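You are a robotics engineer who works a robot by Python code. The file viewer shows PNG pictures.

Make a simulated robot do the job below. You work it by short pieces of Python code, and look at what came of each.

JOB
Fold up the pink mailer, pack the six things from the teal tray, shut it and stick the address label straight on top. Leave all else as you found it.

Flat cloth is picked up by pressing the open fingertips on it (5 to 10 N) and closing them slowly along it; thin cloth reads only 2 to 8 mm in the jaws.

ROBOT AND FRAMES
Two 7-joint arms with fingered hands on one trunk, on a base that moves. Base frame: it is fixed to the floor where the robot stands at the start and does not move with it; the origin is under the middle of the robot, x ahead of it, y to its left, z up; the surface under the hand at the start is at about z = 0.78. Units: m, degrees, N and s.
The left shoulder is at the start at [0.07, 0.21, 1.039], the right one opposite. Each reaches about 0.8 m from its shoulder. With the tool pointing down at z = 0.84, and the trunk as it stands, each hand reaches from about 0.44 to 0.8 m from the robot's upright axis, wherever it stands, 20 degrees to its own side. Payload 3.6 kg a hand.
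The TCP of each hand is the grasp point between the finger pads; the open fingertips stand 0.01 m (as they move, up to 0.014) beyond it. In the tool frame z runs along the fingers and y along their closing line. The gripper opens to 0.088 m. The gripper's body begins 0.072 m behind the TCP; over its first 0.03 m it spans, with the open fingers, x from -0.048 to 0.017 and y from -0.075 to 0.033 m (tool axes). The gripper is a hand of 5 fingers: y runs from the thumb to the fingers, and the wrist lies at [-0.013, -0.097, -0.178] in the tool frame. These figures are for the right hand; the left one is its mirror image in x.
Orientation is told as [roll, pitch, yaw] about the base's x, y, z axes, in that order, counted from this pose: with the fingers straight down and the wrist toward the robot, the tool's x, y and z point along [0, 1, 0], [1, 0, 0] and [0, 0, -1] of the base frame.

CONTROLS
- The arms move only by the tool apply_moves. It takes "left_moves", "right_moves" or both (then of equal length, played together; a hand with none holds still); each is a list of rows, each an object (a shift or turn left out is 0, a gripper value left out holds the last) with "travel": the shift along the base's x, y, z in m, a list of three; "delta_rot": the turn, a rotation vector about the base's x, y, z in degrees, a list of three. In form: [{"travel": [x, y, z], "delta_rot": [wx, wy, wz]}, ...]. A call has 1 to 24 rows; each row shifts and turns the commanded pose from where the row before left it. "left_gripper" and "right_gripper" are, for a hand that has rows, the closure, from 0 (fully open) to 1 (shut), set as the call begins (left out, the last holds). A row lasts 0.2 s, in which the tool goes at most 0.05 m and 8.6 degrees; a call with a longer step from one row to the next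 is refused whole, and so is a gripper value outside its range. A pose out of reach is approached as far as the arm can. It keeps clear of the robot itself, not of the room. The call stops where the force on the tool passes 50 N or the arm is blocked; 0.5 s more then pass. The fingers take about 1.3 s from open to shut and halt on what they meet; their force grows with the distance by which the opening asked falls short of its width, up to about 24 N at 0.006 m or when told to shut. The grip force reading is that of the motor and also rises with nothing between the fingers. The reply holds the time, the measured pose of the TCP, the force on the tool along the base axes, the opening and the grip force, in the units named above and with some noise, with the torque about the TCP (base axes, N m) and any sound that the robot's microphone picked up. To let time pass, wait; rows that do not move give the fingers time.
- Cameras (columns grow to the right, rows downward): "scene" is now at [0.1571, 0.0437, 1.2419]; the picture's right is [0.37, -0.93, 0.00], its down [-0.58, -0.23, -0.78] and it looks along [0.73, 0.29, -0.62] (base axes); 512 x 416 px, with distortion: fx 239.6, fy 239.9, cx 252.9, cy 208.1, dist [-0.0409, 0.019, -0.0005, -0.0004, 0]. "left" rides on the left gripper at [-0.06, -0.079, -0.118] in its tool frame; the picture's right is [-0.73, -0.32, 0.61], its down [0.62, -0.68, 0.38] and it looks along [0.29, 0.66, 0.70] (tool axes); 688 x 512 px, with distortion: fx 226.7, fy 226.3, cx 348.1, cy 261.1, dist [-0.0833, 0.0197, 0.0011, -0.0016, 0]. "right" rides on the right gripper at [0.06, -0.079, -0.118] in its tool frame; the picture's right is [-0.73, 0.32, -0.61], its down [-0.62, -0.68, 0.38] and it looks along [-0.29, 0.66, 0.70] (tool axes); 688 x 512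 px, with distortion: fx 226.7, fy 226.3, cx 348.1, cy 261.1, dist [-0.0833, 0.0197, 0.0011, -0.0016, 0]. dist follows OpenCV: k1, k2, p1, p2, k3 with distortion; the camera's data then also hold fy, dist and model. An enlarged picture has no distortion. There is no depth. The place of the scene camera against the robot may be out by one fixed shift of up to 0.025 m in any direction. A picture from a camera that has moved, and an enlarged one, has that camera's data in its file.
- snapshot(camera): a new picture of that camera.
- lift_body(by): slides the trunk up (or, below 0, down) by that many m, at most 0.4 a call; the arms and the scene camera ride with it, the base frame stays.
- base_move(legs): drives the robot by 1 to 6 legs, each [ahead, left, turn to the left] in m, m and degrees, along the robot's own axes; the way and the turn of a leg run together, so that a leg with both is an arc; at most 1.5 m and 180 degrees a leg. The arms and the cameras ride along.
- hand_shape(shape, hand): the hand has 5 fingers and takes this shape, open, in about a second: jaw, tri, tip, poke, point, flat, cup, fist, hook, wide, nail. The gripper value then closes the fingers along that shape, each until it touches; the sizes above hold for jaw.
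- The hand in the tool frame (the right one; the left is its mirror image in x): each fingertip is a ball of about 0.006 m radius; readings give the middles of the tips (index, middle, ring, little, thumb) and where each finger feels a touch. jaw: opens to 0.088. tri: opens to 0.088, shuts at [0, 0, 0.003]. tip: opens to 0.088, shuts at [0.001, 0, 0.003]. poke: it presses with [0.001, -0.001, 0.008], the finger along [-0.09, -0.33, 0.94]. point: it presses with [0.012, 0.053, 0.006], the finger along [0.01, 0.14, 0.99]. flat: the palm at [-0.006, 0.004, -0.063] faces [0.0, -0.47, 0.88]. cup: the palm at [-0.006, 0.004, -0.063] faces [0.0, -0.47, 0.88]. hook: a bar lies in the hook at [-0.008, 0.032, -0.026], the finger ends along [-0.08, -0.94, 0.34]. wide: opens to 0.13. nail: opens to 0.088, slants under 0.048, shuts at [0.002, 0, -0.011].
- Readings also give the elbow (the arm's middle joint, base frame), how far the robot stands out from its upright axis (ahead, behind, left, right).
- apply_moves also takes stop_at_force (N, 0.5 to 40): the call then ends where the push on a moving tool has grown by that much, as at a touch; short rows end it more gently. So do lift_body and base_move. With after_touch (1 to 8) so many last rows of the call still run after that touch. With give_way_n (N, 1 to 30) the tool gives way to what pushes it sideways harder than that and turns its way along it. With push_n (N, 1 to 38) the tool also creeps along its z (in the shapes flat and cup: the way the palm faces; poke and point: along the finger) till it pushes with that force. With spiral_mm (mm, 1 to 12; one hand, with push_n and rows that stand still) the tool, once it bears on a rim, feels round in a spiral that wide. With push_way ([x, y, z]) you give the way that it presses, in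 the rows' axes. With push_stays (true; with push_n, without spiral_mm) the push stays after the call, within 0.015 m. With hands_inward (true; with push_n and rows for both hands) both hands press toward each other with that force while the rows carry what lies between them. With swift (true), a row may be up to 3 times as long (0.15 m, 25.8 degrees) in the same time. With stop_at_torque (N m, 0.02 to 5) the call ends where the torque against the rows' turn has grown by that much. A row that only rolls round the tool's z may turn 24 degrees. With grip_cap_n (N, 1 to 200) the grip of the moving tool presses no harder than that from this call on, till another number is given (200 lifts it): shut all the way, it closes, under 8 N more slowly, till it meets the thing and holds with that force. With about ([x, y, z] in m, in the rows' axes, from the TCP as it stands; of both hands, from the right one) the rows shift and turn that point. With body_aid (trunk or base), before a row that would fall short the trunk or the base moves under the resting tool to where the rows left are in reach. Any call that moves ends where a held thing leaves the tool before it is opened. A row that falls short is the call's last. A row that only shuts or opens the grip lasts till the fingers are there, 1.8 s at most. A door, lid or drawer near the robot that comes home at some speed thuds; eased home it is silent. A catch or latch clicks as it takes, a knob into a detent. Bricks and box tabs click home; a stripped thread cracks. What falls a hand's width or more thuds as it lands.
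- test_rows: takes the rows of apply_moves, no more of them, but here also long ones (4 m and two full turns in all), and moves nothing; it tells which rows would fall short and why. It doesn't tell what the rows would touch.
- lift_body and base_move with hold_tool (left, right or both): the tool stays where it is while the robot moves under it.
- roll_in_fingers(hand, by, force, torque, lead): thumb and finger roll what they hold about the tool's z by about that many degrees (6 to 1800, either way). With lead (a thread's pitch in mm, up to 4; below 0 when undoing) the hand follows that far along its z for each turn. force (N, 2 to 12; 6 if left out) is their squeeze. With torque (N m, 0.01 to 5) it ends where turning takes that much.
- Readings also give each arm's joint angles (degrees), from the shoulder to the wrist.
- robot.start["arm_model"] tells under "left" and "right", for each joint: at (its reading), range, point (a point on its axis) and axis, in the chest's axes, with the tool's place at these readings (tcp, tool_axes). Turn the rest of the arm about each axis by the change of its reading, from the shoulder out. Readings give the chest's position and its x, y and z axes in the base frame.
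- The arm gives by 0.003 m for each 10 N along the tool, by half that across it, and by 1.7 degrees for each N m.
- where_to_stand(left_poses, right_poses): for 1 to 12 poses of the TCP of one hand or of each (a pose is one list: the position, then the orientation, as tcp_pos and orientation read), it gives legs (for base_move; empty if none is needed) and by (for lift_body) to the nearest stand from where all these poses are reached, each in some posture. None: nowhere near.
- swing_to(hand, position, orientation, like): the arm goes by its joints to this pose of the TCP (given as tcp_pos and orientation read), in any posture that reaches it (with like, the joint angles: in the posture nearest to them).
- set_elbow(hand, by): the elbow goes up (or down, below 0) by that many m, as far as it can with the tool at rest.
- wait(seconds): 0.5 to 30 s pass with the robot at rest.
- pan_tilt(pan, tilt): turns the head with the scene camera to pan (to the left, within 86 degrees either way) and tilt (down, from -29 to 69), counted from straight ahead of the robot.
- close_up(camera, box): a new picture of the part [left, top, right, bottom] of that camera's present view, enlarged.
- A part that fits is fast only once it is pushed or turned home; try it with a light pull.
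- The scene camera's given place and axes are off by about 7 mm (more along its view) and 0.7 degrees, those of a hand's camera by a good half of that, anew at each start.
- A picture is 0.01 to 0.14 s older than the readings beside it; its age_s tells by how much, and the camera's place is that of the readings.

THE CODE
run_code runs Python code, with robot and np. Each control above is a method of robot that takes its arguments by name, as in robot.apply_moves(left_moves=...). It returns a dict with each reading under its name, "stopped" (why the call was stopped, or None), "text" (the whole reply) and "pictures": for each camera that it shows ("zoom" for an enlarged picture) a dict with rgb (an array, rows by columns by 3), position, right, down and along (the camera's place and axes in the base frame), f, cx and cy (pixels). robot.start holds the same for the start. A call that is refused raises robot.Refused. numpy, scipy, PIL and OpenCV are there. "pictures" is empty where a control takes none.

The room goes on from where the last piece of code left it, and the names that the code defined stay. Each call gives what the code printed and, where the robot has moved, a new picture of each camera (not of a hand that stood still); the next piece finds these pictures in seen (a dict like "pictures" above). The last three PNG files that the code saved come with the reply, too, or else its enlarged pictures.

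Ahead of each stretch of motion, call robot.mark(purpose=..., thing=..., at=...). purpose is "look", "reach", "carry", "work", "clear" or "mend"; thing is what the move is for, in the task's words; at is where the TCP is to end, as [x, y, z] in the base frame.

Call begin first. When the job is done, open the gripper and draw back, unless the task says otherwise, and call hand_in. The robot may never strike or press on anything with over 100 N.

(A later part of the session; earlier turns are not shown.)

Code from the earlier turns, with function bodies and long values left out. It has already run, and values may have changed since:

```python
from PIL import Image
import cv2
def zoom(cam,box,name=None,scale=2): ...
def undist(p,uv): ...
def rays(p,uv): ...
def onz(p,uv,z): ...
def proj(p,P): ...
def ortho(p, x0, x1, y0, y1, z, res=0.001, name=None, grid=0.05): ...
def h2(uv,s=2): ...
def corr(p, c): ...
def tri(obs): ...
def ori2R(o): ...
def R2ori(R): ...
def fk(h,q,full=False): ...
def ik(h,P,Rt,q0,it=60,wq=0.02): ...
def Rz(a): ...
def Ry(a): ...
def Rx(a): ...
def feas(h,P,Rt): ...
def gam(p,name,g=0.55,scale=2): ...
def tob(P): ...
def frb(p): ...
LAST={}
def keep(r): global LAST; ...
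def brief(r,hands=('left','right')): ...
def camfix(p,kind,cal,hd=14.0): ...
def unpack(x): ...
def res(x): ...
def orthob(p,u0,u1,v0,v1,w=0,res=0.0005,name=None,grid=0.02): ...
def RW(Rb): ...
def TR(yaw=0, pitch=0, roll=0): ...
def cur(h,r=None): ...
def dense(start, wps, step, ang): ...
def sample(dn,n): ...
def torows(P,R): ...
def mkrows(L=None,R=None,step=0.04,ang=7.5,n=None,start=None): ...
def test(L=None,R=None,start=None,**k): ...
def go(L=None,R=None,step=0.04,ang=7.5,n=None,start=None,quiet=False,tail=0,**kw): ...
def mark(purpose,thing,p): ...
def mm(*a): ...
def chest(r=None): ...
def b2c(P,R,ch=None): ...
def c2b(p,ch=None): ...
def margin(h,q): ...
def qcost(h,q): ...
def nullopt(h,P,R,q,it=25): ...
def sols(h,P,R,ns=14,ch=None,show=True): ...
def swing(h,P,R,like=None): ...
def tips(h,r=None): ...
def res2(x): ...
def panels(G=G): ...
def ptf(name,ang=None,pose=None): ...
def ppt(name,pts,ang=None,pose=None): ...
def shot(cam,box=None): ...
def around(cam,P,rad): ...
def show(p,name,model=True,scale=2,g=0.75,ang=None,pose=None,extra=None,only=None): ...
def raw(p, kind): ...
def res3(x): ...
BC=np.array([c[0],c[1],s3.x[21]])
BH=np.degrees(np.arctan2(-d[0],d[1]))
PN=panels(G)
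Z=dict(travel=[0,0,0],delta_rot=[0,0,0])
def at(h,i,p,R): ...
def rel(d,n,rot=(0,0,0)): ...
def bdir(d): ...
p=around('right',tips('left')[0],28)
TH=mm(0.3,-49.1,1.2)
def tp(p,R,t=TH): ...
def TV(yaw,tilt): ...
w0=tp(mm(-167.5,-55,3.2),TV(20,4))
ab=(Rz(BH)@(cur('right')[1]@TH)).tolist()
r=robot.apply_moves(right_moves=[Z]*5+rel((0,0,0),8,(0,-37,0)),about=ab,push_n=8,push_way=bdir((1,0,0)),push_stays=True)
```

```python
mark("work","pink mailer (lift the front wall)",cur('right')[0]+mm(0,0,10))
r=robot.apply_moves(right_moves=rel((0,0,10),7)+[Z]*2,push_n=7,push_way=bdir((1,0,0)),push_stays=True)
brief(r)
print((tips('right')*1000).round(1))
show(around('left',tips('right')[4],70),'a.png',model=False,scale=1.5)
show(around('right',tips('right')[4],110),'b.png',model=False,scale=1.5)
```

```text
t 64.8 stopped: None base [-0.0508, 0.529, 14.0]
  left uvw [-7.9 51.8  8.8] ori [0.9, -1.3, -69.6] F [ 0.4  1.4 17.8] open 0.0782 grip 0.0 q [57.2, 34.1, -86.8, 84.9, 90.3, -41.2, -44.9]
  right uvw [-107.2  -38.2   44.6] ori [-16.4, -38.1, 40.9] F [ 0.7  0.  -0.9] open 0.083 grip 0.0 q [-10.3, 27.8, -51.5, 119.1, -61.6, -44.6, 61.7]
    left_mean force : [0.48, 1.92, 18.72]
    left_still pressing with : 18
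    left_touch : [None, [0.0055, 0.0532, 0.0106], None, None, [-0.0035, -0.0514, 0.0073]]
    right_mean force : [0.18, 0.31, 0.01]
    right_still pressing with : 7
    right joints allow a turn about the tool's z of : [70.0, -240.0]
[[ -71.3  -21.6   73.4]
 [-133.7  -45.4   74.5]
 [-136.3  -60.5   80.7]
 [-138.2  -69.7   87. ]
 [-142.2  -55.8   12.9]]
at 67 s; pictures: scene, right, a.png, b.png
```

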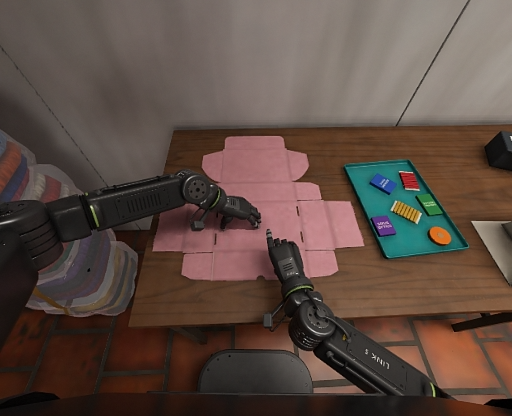

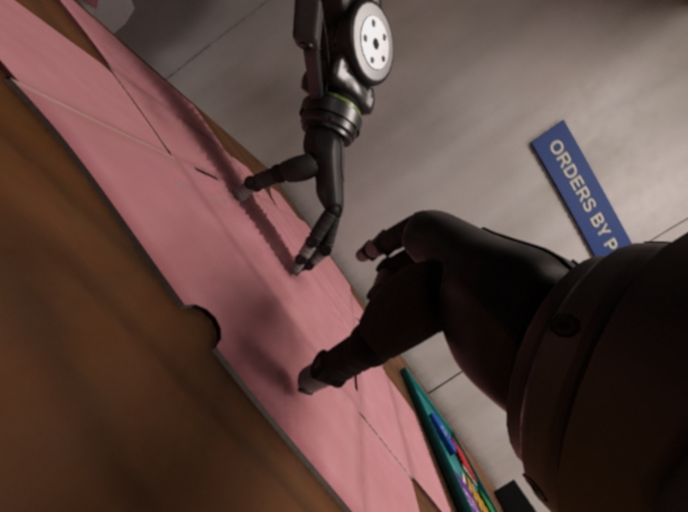

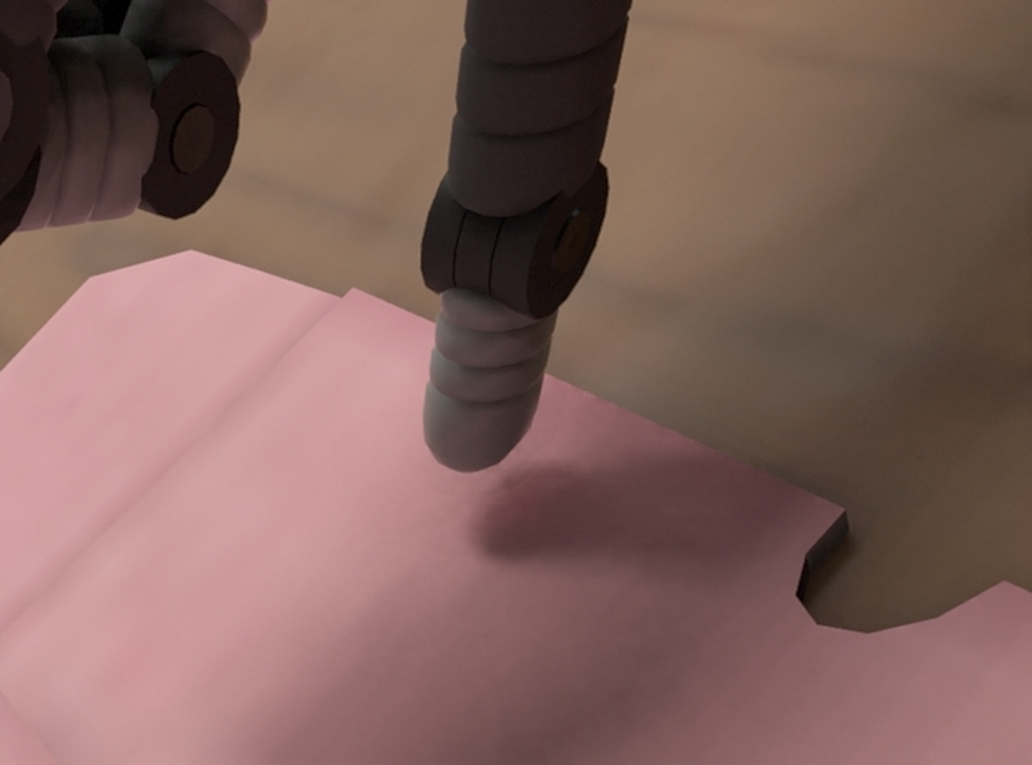

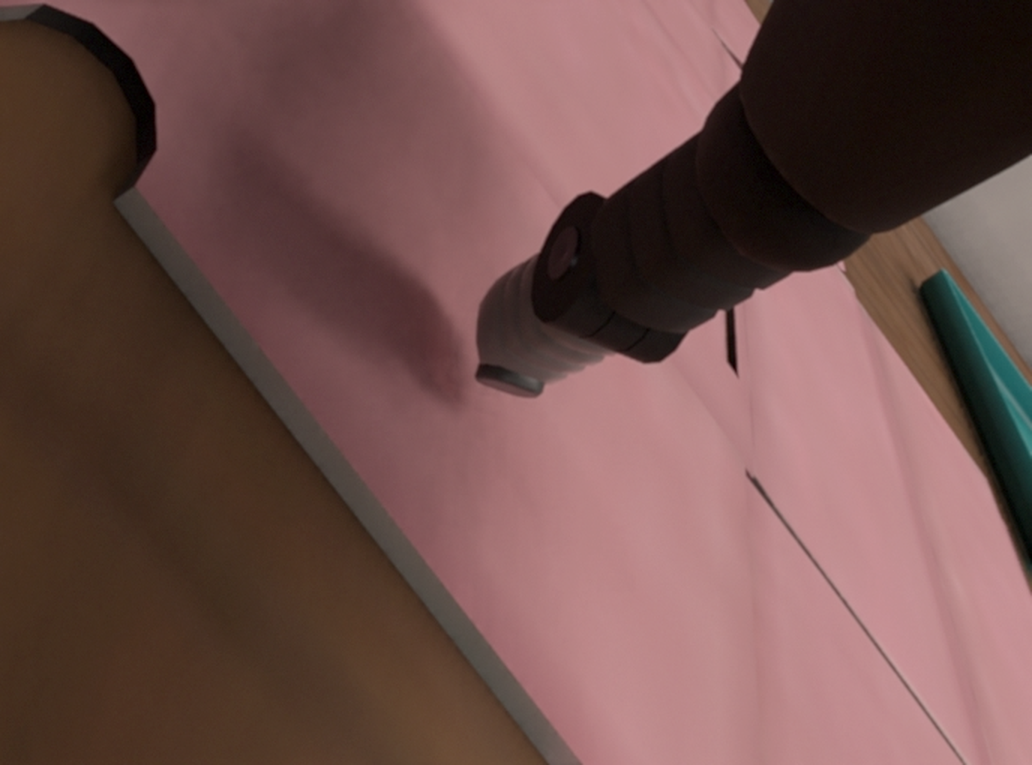

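```python
mark("clear","pink mailer (right hand off the edge)",mm(-150,-70,70))
r=go(R=[tp(mm(-175,-75,45),TV(20,30))],right_gripper=0.62,step=0.02)
S5=shot('scene',[120,125,390,345])
def ortho_model(p,name,u0=-0.32,u1=0.2,v0=-0.36,v1=0.36,w=0,res=0.0006,ang=None,pose=None):
    im=orthob(p,u0,u1,v0,v1,w=w,res=res)
    im=np.ascontiguousarray((255*(im/255.)**0.75).astype(np.uint8))
    for n in PN:
        V=ppt(n,PN[n][3],ang,pose)
        for i in range(len(V)):
            A,B=V[i],V[(i+1)%len(V)];k=max(2,int(np.linalg.norm(B-A)/0.006))
            for q in np.linspace(A,B,k):
                q=tob(onz(p,proj(p,frb(q)),BC[2]+w))[0]
                cv2.circle(im,(int(round((v1-q[1])/res)),int(round((u1-q[0])/res))),1,(0,255,0),-1)
    Image.fromarray(im).save(name)
POSE=np.array([2.5,0,1.2])
ortho_model(S5,'a.png')
```

```text
t 69.1 stopped: None base [-0.0508, 0.529, 14.0]
  right uvw [-119.4  -60.3   67.4] ori [-11.1, -28.2, 37.9] F [-0.1  0.4  0.4] open 0.0368 grip 0.2 q [-7.7, 33.3, -50.3, 131.0, -37.4, -54.9, 47.3]
    left_still pressing with : 18
    left_touch : [None, [0.0071, 0.0523, 0.0089], None, None, [-0.0033, -0.0511, 0.0074]]
    right joints allow a turn about the tool's z of : [70.0, -260.0]
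at 70 s; pictures: scene, right, a.png
```

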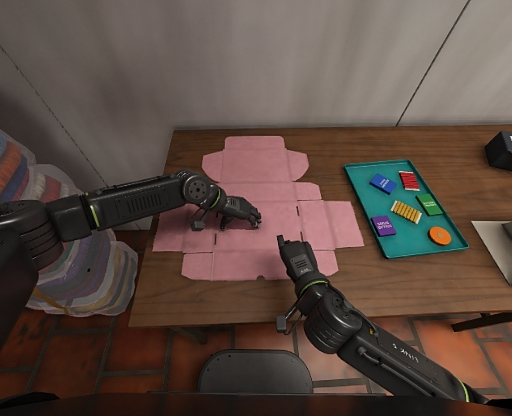

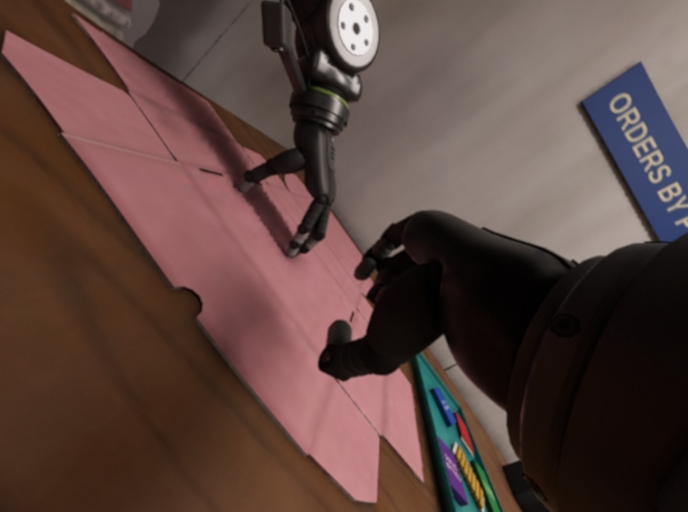

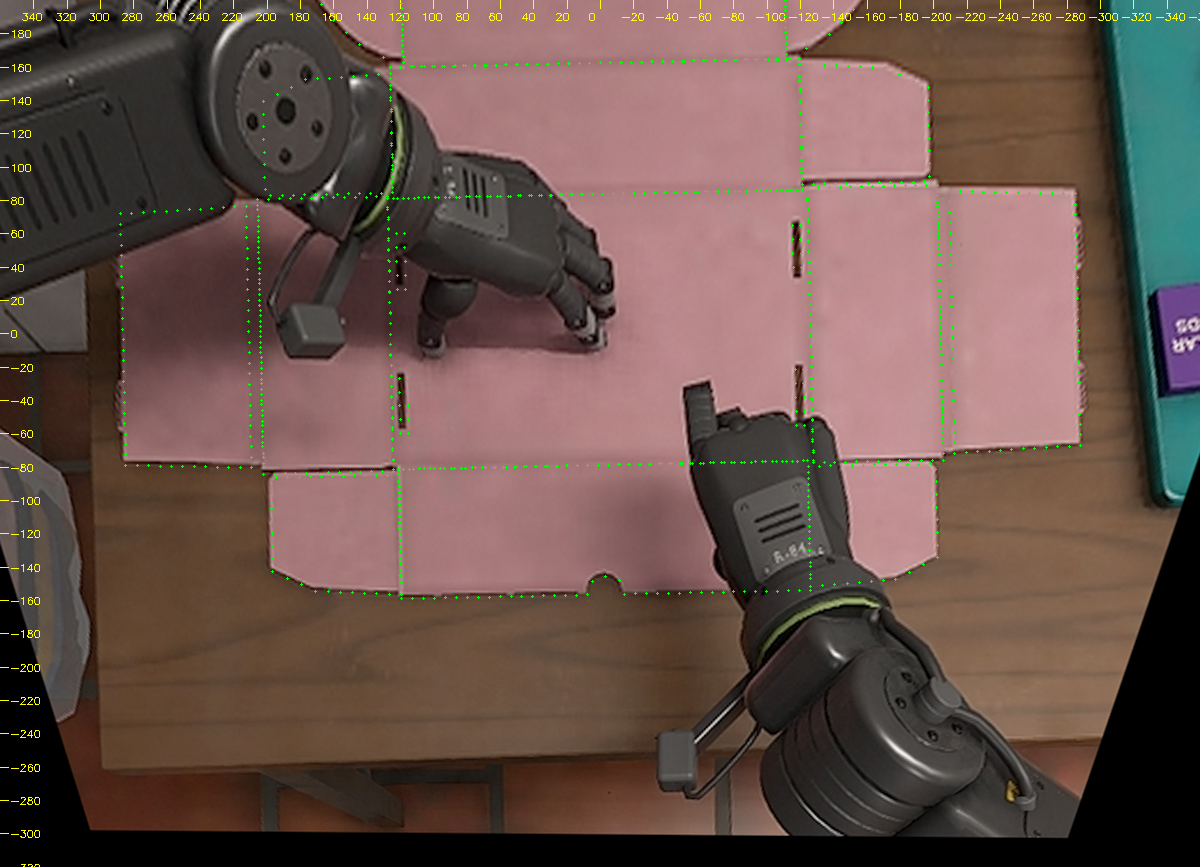

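```python
mark("carry","pink mailer (draw it to the table's edge)",cur('left')[0]+mm(-198,0,0))
r=robot.apply_moves(left_moves=[Z]*3,push_n=10,push_stays=True);brief(r,['left'])
r=robot.base_move(legs=[[-0.195,0.0,0.0]]);brief(r)
POSE=np.array([-191.,3,1.2])
S5=shot('scene',[120,125,390,345]);ortho_model(S5,'a.png',u0=-0.45,u1=0.07)
```

```text
t 71.7 stopped: None base [-0.0508, 0.529, 14.0]
  left uvw [-8.5 52.8  8.6] ori [0.6, -0.8, -69.8] F [1.  0.  9.5] open 0.0829 grip 0.1 q [57.5, 34.2, -87.0, 85.4, 89.8, -41.6, -44.2]
    left_mean force : [0.59, 1.59, 12.79]
    left_still pressing with : 10
    left_touch : [None, [0.0074, 0.0527, 0.0092], None, None, None]
    right_mean force : [0.05, 0.02, -0.02]
    left joints allow a turn about the tool's z of : [90.0, -90.0]
t 73.7 stopped: None base [-0.2307, 0.4836, 13.6]
  left uvw [-195.2   53.7    6.2] ori [0.4, -0.3, -70.3] F [-0.8  0.7  4.6] open 0.082 grip 0.1 q [57.5, 33.9, -87.3, 85.1, 89.7, -42.0, -44.2]
  right uvw [-305.6  -58.5   67.4] ori [-11.1, -28.2, 37.7] F [-0.1  0.7 -0.4] open 0.0335 grip 0.0 q [-7.9, 33.3, -50.4, 131.1, -37.7, -54.9, 47.3]
    left_touch : [None, [0.0065, 0.0518, 0.0093], None, None, None]
at 74 s; pictures: scene, right, left, a.png
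```

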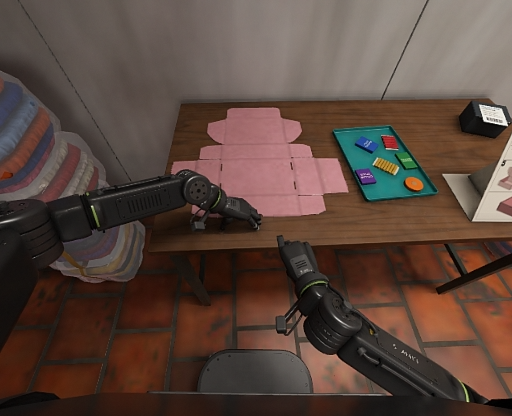

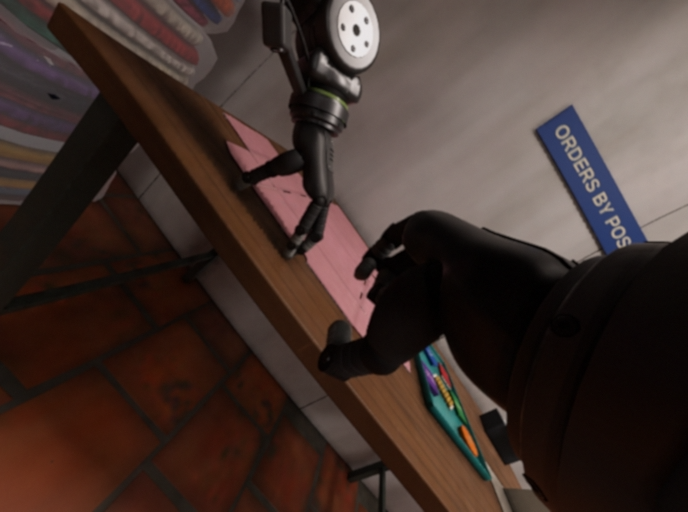

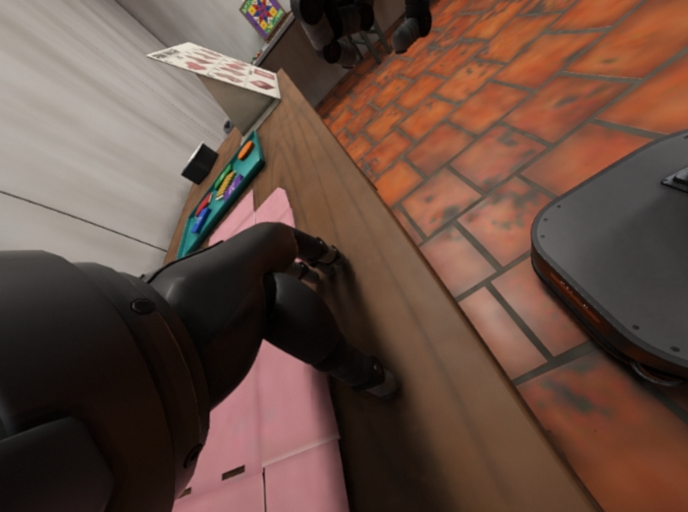

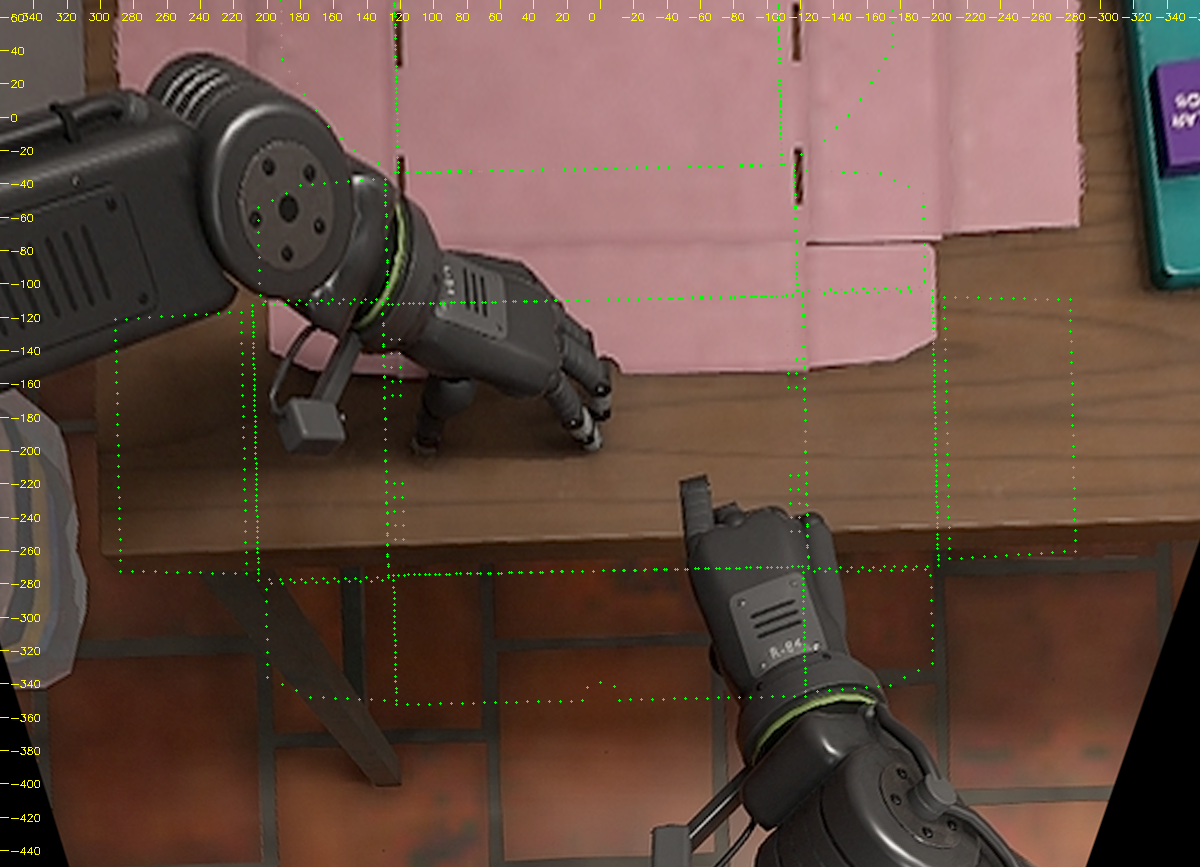

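```python
POSE=np.array([4.,0,1.2])
IL=mm(8.9,50.5,2.6);IR=mm(0,48.8,1.5)
Rh=TR(0,-7)
mark("mend","pink mailer (hook the side flaps' back edges)",tp(mm(90,240,4),Rh,IL)[0])
r=go(L=[(cur('left')[0]+mm(0,10,45),None),(mm(-110,200,70),TR(-25,-4))],R=[(mm(-200,-150,70),TR(10,10)),(mm(-110,-220,70),TR(0,0))],right_gripper=0.0)
r=robot.base_move(legs=[[0.10,0.0,0.0]]);brief(r)
L=[tp(mm(70,240,40),Rh,IL),tp(mm(90,240,15),Rh,IL)+(0.6,),tp(mm(90,240,3.8),Rh,IL)+(0.15,)]
R=[tp(mm(80,-240,40),Rh,IR),tp(mm(100,-240,15),Rh,IR)+(0.6,),tp(mm(100,-240,3.8),Rh,IR)+(0.15,)]
test(L=L,R=R)
r=go(L=L,R=R)
print((tips('left')*1000).round(1),(tips('right')*1000).round(1))
show(around('left',tips('left')[1],80),'a.png',scale=1.5,extra=tips('left'))
show(around('right',tips('right')[0],80),'b.png',scale=1.5,extra=tips('right'))
```

```text
t 77.0 stopped: None base [-0.2308, 0.4835, 13.6]
  left uvw [-110.6  200.2   71. ] ori [-0.1, 3.9, -9.9] F [-0.4  0.8 -1.1] open 0.0828 grip 0.0 q [61.6, 49.3, -81.3, 93.7, 55.1, -48.0, 28.8]
  right uvw [-109.8 -220.2   70.6] ori [0.0, -0.3, 15.2] F [0.9 0.2 0.2] open 0.0806 grip 0.0 q [29.5, 35.8, -34.9, 96.8, 25.9, -69.3, 32.8]
    left joints allow a turn about the tool's z of : [80.0, -120.0]
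    right joints allow a turn about the tool's z of : [20.0, -100.0]
t 79.2 stopped: None base [-0.1338, 0.5101, 13.6]
  left uvw [-14.1 197.6  71.4] ori [-0.1, 3.9, -10.0] F [-0.2  0.1  0.1] open 0.0828 grip 0.0 q [61.6, 49.4, -81.3, 93.8, 55.0, -47.9, 28.9]
  right uvw [ -13.7 -223.9   71.9] ori [0.0, -0.3, 15.1] F [-0.1 -0.5  1.7] open 0.0806 grip 0.0 q [29.3, 35.9, -34.9, 97.0, 25.8, -69.3, 33.0]
every row is in reach
left fingertips at the last pose, as now bent (base frame): [[0.455, 0.886, 0.787], [0.452, 0.9, 0.785], [0.449, 0.913, 0.789], [0.445, 0.926, 0.805], [0.359, 0.865, 0.8]]
right fingertips at the last pose, as now bent (base frame): [[0.586, 0.44, 0.785], [0.543, 0.421, 0.832], [0.544, 0.407, 0.84], [0.547, 0.398, 0.846], [0.491, 0.415, 0.799]]
t 81.6 stopped: None base [-0.1339, 0.5101, 13.6]
  left uvw [ 40.4 230.9  13.9] ori [0.0, 6.9, 15.0] F [-0.1  0.9  3. ] open 0.0828 grip 0.0 q [57.8, 38.0, -78.4, 71.6, 46.4, -50.7, 46.1]
  right uvw [  51.  -239.8   10.3] ori [0.2, 7.1, 15.3] F [ 0.2 -1.   0.2] open 0.0806 grip 0.0 q [41.7, 24.4, -37.8, 62.3, 31.7, -60.0, 18.5]
    left_touch : [None, [0.0082, 0.0525, 0.0097], None, None, None]
    left joints allow a turn about the tool's z of : [60.0, -80.0]
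    right joints allow a turn about the tool's z of : [50.0, -50.0]
[[ 89.4 226.5   5.7]
 [ 89.7 239.7   3.9]
 [ 90.4 253.9   7.9]
 [ 90.4 267.   24.7]
 [ -9.6 230.8  18.3]] [[  99.1 -239.7    2.6]
 [  53.5 -246.7   48.8]
 [  50.9 -261.4   57.1]
 [  51.6 -270.4   62.6]
 [   1.1 -239.9   15.4]]
at 83 s; pictures: scene, right, left, a.png, b.png
```

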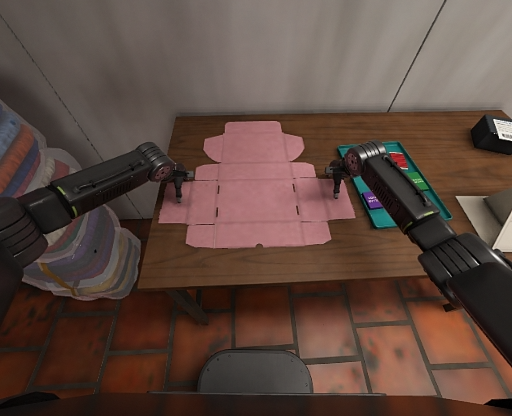

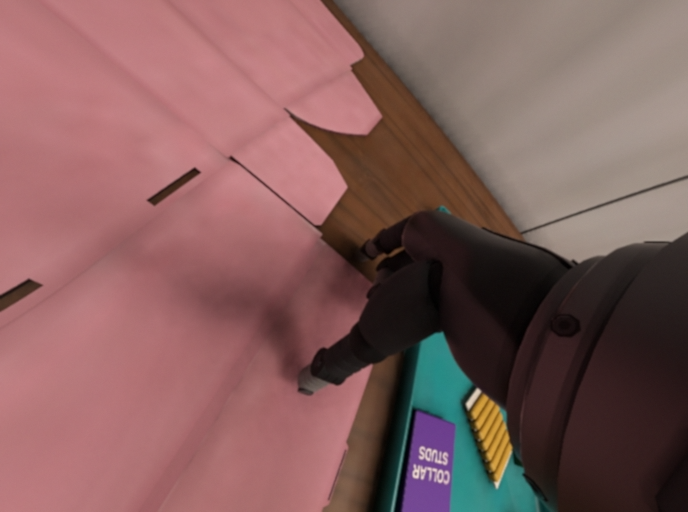

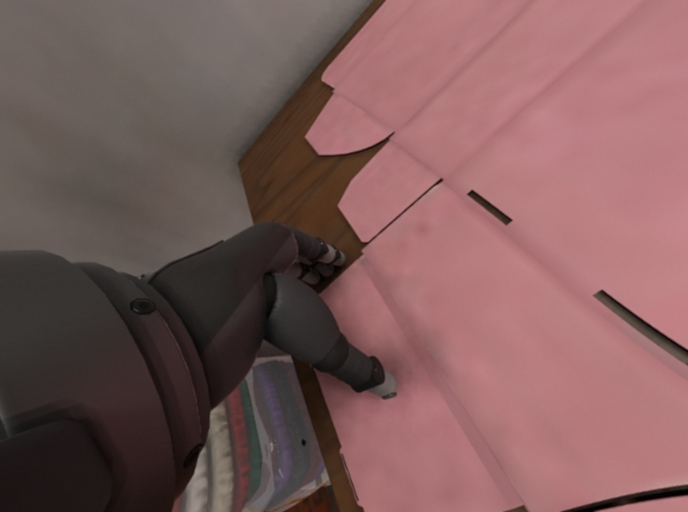

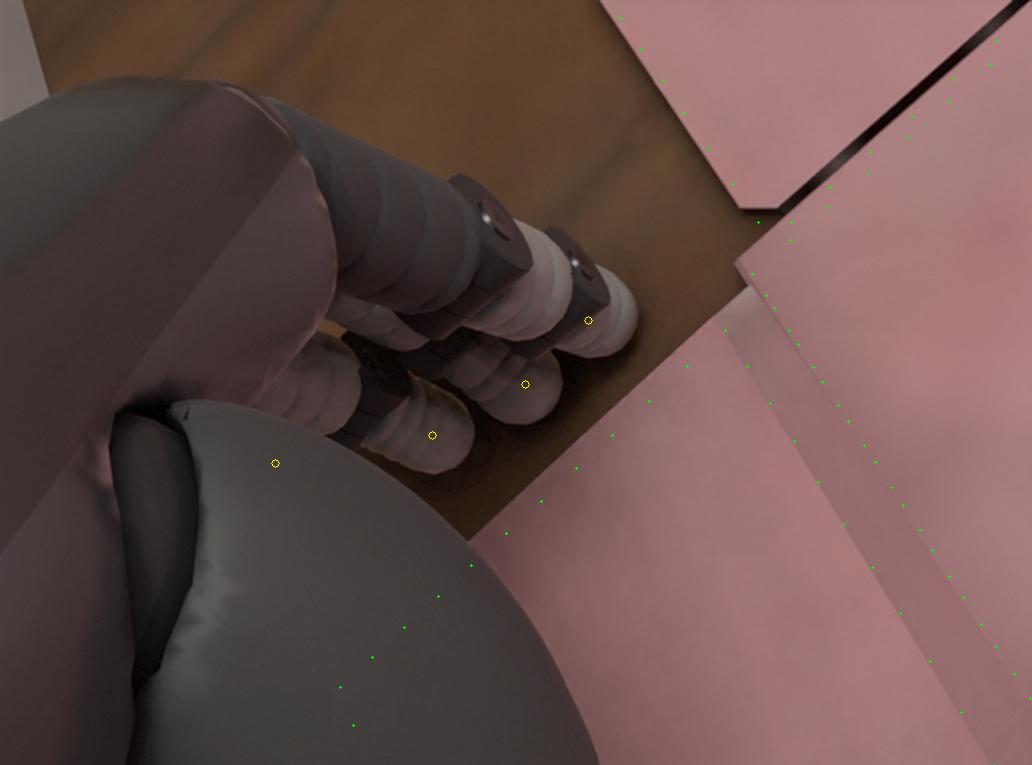

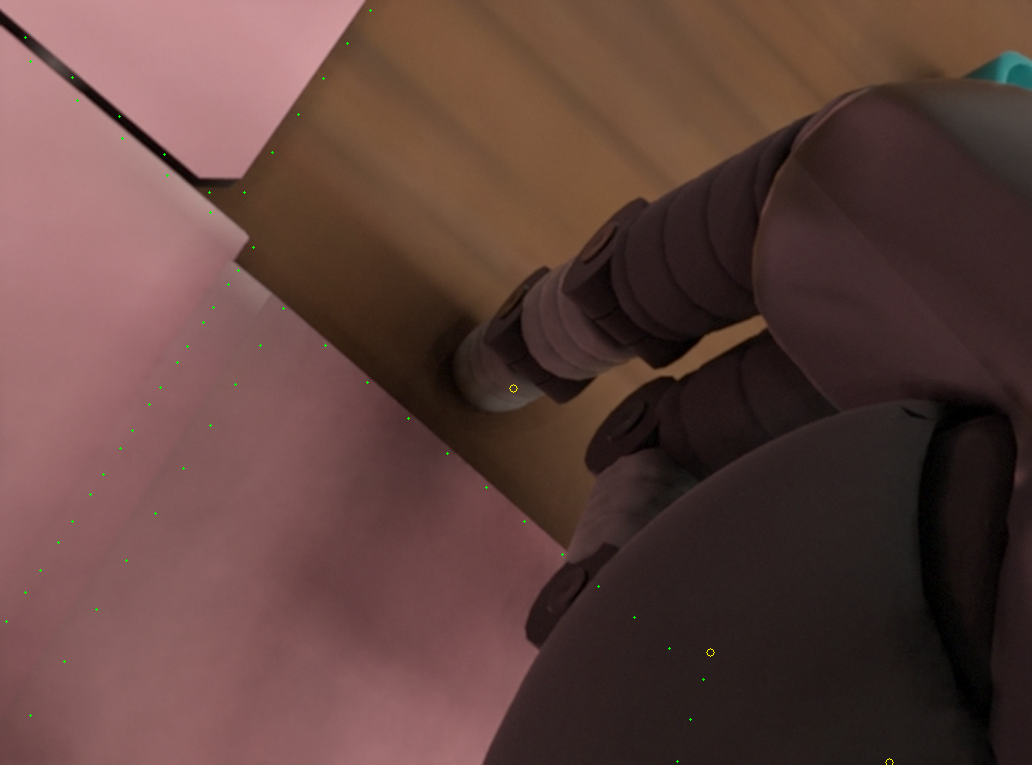

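```python
mark("carry","pink mailer (draw it to the table's edge)",cur('left')[0]+mm(-207,0,0))
prof=np.array([4,5,8,14,20,24,26,26,24,20,16,11,6,3.]);prof/=prof.sum()
lm=[rel((-207*f,0,0.6 if i==0 else 0),1)[0] for i,f in enumerate(prof)]
rm=[rel((-205*f,0,0),1)[0] for i,f in enumerate(prof)]
r=robot.apply_moves(left_moves=lm,right_moves=rm);brief(r)
POSE=np.array([-194.,0,1.4])
S5=shot('scene',[90,140,430,400]);ortho_model(S5,'a.png',u0=-0.40,u1=0.22)
```

```text
t 86.4 stopped: None base [-0.1338, 0.5101, 13.6]
  left uvw [-166.7  230.1   13.7] ori [0.0, 6.5, 14.9] F [ 1.5 -0.4  4.6] open 0.0824 grip 0.0 q [42.7, 62.9, -82.3, 121.2, 21.5, -61.7, 76.6]
  right uvw [-153.8 -239.6   15. ] ori [0.1, 6.4, 15.2] F [2.  0.4 6.2] open 0.0816 grip 0.0 q [6.8, 48.6, -32.2, 116.0, 23.9, -67.7, 42.5]
    left_touch : [None, [0.008, 0.0517, 0.0076], None, None, None]
    right_touch : [[0.0036, 0.0469, 0.0082], None, None, None, None]
    left joints allow a turn about the tool's z of : [40.0, -20.0]
    right joints allow a turn about the tool's z of : [20.0, -180.0]
at 87 s; pictures: scene, right, left, a.png
```

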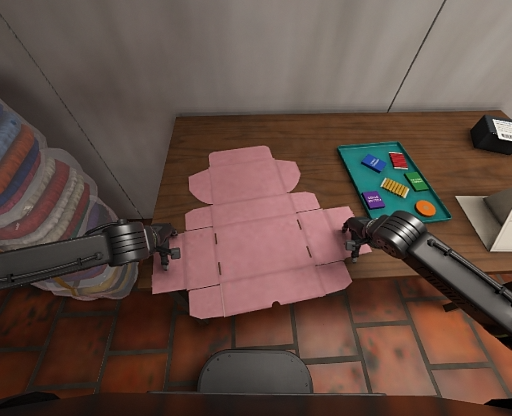

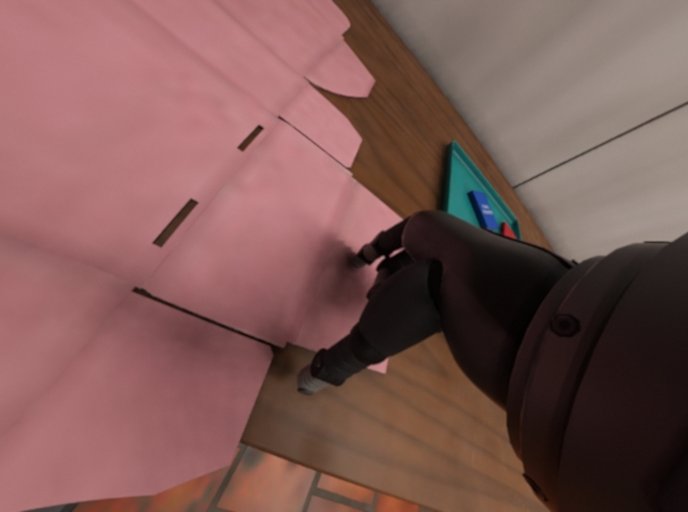

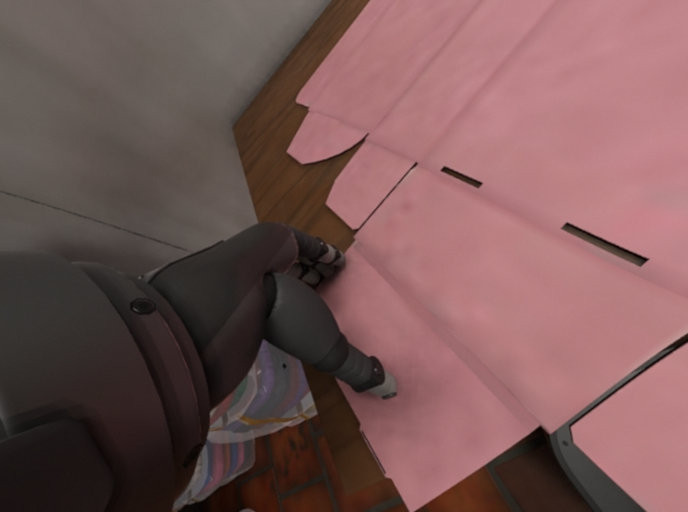

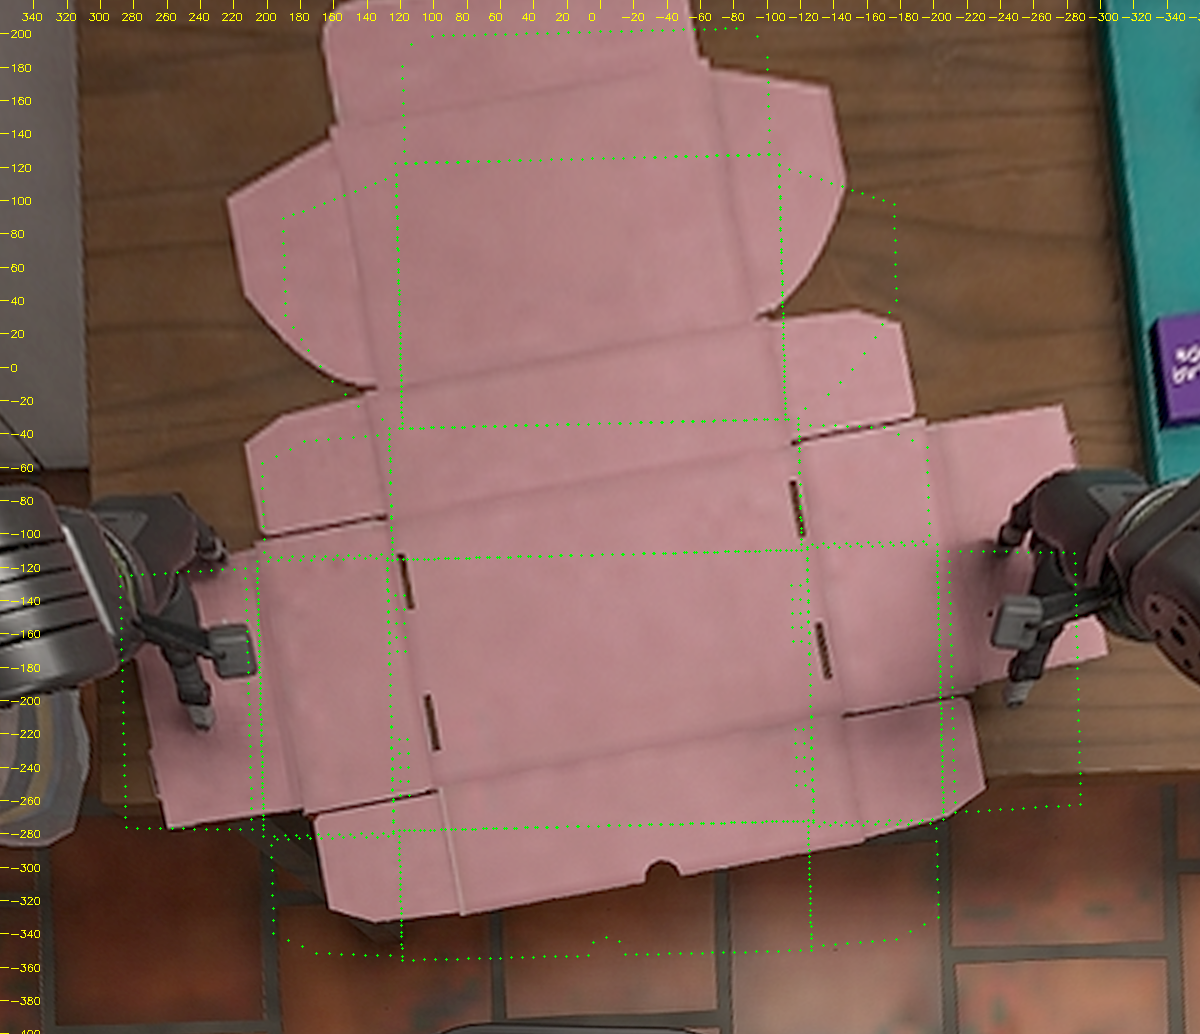

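```python
BC0,BH0=BC.copy(),BH
def reframe(du,dv,dyaw):
    global BC,BH,POSE
    BC=frb(mm(du,dv,0));BH=BH+dyaw;POSE=np.zeros(3)
def old(P): return (frb(P)-BC0)@Rz(BH0)
mark("clear","pink mailer (hands off the side flaps)",cur('left')[0]+mm(0,0,60))
r=go(L=[(cur('left')[0]+mm(0,0,30),None),(cur('left')[0]+mm(10,-40,65),TR(-20,-3))],R=[(cur('right')[0]+mm(0,0,30),None),(cur('right')[0]+mm(0,40,65),TR(12,5))],right_gripper=0.5,quiet=True)
reframe(-149.3,-8.7,10.55)
mark("reach","pink mailer (hold the floor panel, thumb under the front wall)",mm(-140,-60,10))
r=robot.base_move(legs=[[-0.11,-0.03,4.0]]);brief(r)
print(LAST['right_fingertips'])
Rw=TV(8,28);THn=np.array(LAST['right_fingertips'][4]);THn[0]=0.0008
L=[(mm(-30,70,60),TR(-75)),(mm(-15,50,22),TR(-85))]
R=[tp(mm(-190,-90,45),Rw,THn),tp(mm(-182,-60,-20),Rw,THn)]
test(L=L,R=R)
```

```text
t 91.0 stopped: None base [-0.2374, 0.4463, 17.8]
  left uvw [-93.2 217.3  76.4] ori [0.0, 3.5, -0.6] F [ 0.1  0.9 -0.8] open 0.0827 grip 0.1 q [50.2, 63.9, -80.6, 127.5, 31.7, -58.5, 57.1]
  right uvw [-135.4 -171.7   73.4] ori [0.0, -4.4, 30.9] F [-0.1 -0.   0.2] open 0.0442 grip 0.1 q [5.6, 52.1, -31.1, 128.0, 22.0, -63.2, 39.1]
[[-0.0003, 0.0274, -0.011], [-0.0066, -0.0028, -0.0393], [-0.0214, -0.006, -0.0465], [-0.0303, -0.0067, -0.0521], [0.0003, -0.0286, -0.0113]]
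every row is in reach
left fingertips at the last pose, as now bent (base frame): [[0.271, 0.591, 0.803], [0.283, 0.598, 0.802], [0.295, 0.605, 0.805], [0.305, 0.613, 0.821], [0.225, 0.679, 0.804]]
right fingertips at the last pose, as now bent (base frame): [[0.189, 0.494, 0.791], [0.158, 0.466, 0.802], [0.161, 0.452, 0.807], [0.163, 0.442, 0.812], [0.148, 0.465, 0.764]]
at 91 s; pictures: scene, right, left
```

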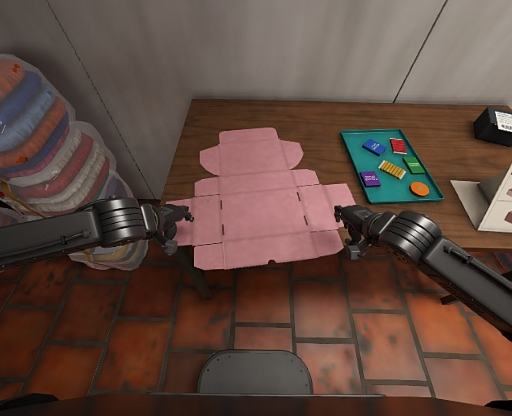

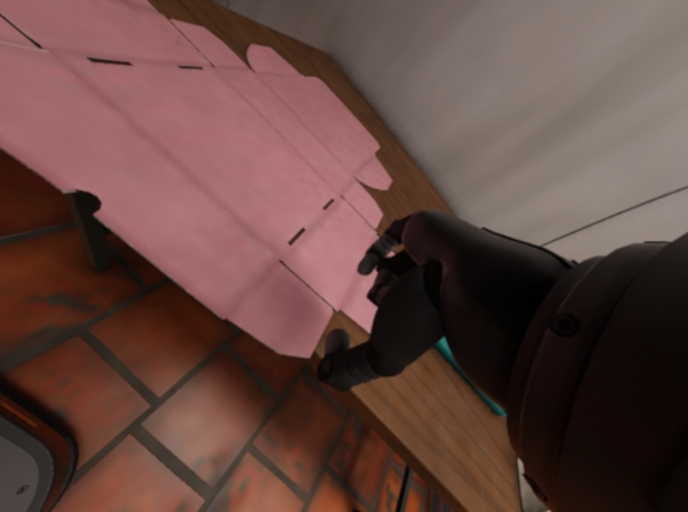

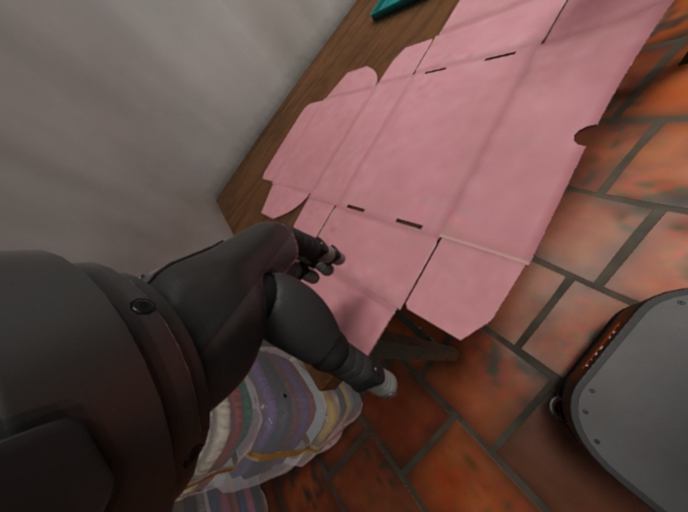

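```python
THn=mm(0.5,-28.3,-11.2)
Rw=TV(8,35)
L=[(mm(-30,70,60),TR(-75)),(mm(-15,50,16),TR(-85))]
R=[tp(mm(-190,-90,45),Rw,THn),tp(mm(-178,-60,-13),Rw,THn)]
r=go(L=L,R=R)
mark("work","pink mailer (hold the floor panel down)",mm(-15,50,9))
r=go(L=[(mm(-15,50,9.5),TR(-85))],step=0.004,quiet=True)
r=robot.apply_moves(left_moves=[Z]*4,push_n=12,push_stays=True);brief(r)
ex=np.r_[tips('left'),tips('right')]
print((tips('right')*1000).round(1))
show(shot('scene',[150,140,370,320]),'a.png',extra=ex)
show(around('right',tips('right')[4],130),'b.png',scale=1.5,extra=ex)
```

```text
t 93.4 stopped: None base [-0.2374, 0.4463, 17.8]
  left uvw [-17.1  48.6  16. ] ori [-0.1, -0.1, -59.4] F [ 0.1 -0.  -0.2] open 0.0827 grip 0.1 q [61.8, 28.4, -89.2, 77.8, 90.4, -40.6, -37.6]
  right uvw [-148.8  -55.5   -4.1] ori [-5.4, -34.7, 35.4] F [-0.4 -1.  -0.4] open 0.0442 grip 0.0 q [-20.7, 20.5, -30.4, 112.6, -52.1, -24.7, 58.0]
    left joints allow a turn about the tool's z of : [60.0, -90.0]
    right joints allow a turn about the tool's z of : [30.0, -120.0]
t 95.5 stopped: None base [-0.2374, 0.4463, 17.8]
  left uvw [-13.   50.3   8.6] ori [0.2, -1.1, -59.5] F [-1.5  3.1 12.4] open 0.0826 grip 0.1 q [60.1, 27.8, -88.0, 75.3, 91.8, -39.8, -41.3]
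  right uvw [-149.   -56.6   -5.9] ori [-5.4, -34.8, 35.4] F [ 0.3 -0.3 -0.7] open 0.0442 grip 0.0 q [-20.5, 20.4, -30.4, 112.3, -52.1, -24.6, 58.0]
    left_mean force : [-1.27, 1.38, 8.85]
    left_still pressing with : 12
    left_touch : [None, [0.0076, 0.0518, 0.0093], None, None, [-0.0001, -0.0512, 0.0065]]
    right_mean force : [-0.07, 0.26, 0.29]
    left joints allow a turn about the tool's z of : [60.0, -10.0]
[[-133.1  -53.1   18.7]
 [-173.1  -63.7   25.1]
 [-178.1  -78.8   30.3]
 [-180.9  -87.8   35.2]
 [-178.7  -60.4  -13. ]]
at 95 s; pictures: scene, right, left, a.png, b.png
```

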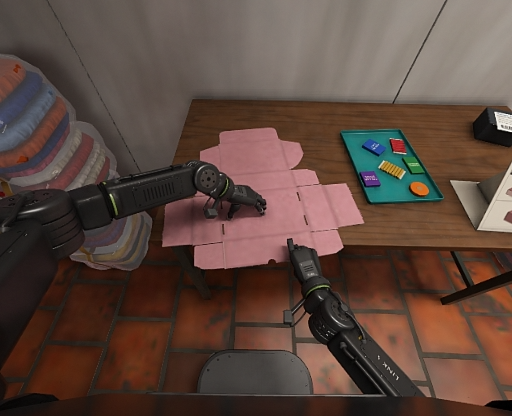

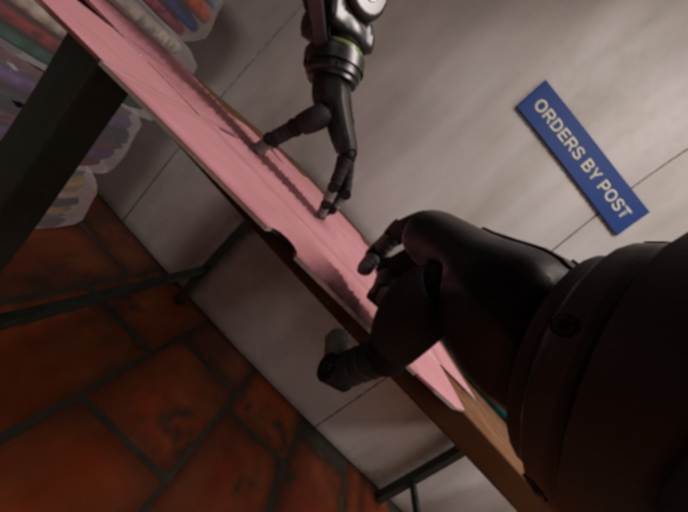

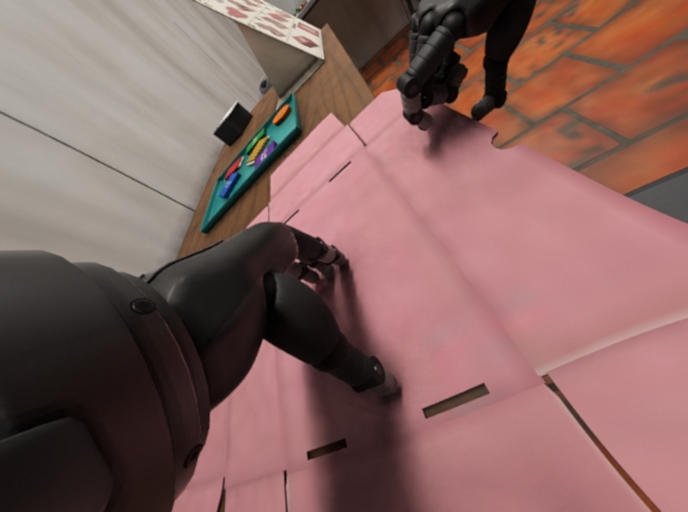

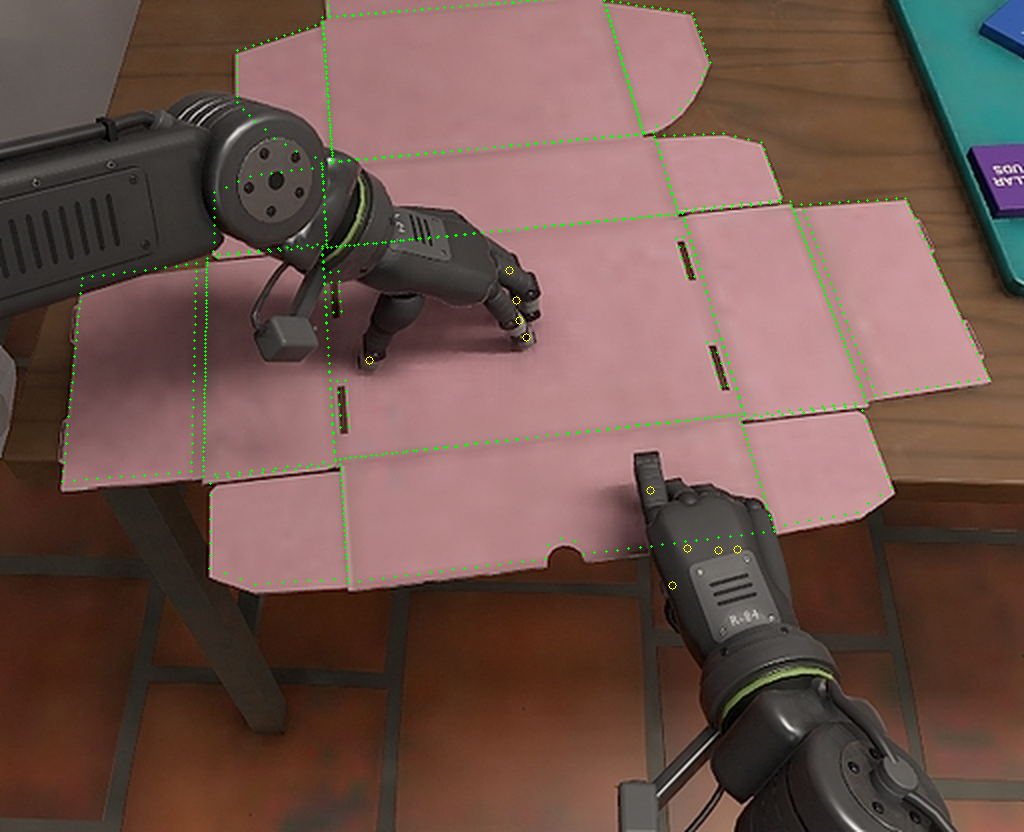

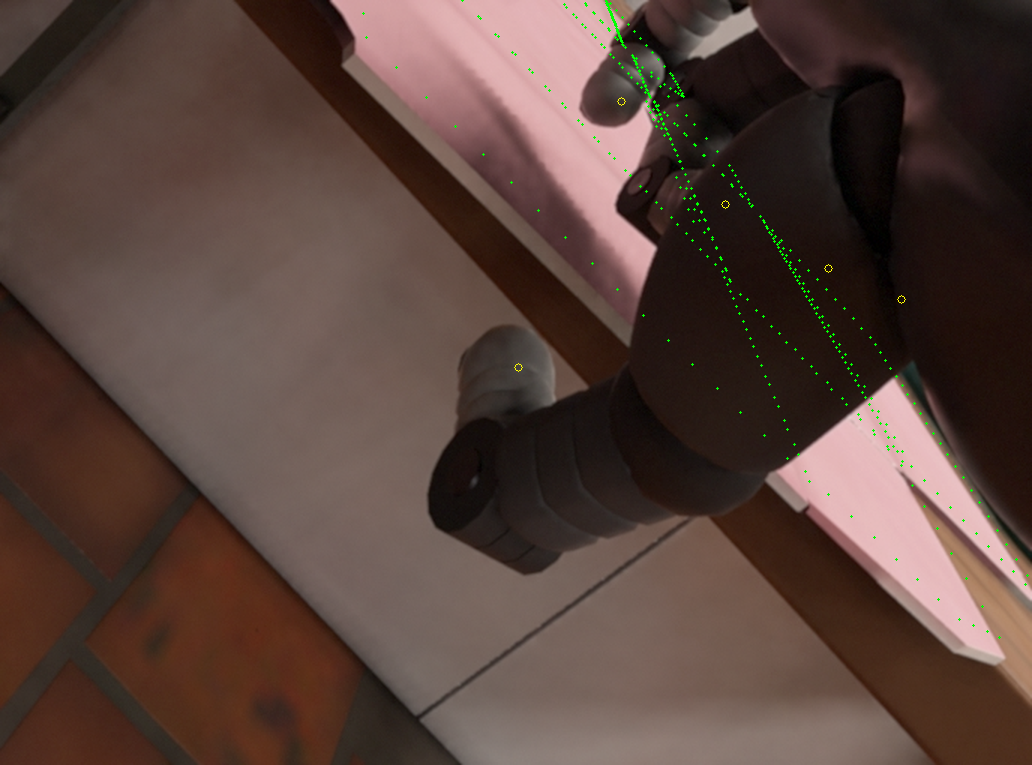

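```python
def fw(th,rho=66,off=7.5,v=-60):
    t=np.radians(th);return mm(-81.3-rho*np.cos(t)-off*np.sin(t),v,-1.4+rho*np.sin(t)-off*np.cos(t))
def mf(r,h): return (np.array(r[h+'_mean force'])@Rz(BH)).round(2)
mark("work","pink mailer (fold the front wall up)",tp(fw(95),Rw,THn)[0])
r=go(R=[tp(mm(-147,-60,-13),Rw,THn)]+[tp(fw(t),Rw,THn) for t in (5,15,25,35)],step=0.012,tail=4,quiet=True);print(r['stopped'],mf(r,'right'),mf(r,'left'),r.get('right_touch'))
show(shot('left',[280,0,688,400]),'a.png',ang={'F':35},scale=1.5)
r=go(R=[tp(fw(t),Rw,THn) for t in (45,55,65,75,85,95)],step=0.012,tail=4);print(mf(r,'right'))
show(shot('left',[280,0,688,400]),'b.png',ang={'F':95},scale=1.5)
show(shot('scene',[150,140,370,320]),'c.png',ang={'F':95})
```

```text
None [-2.19 -2.59 -4.94] [-0.08  3.42 13.14] [None, None, None, None, [0.0001, -0.0229, -0.0131]]
t 101.0 stopped: None base [-0.2373, 0.4463, 17.8]
  right uvw [-54.1 -57.5  74.6] ori [-5.3, -34.7, 34.9] F [-2.8  0.4 -1.6] open 0.0442 grip 0.0 q [2.0, 24.4, -37.6, 114.8, -26.5, -41.6, 44.9]
    left_mean force : [3.43, 0.63, 9.54]
    left_still pressing with : 12
    left_touch : [None, [0.0078, 0.0536, 0.0094], None, None, [-0.0031, -0.0509, 0.0075]]
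    right_mean force : [-2.98, -1.19, -1.26]
    right_touch : [None, None, None, None, [-0.003, -0.0248, -0.0046]]
    right joints allow a turn about the tool's z of : [50.0, -100.0]
[-3.2   0.21 -1.26]
at 103 s; pictures: scene, right, left, a.png, b.png, c.png
```

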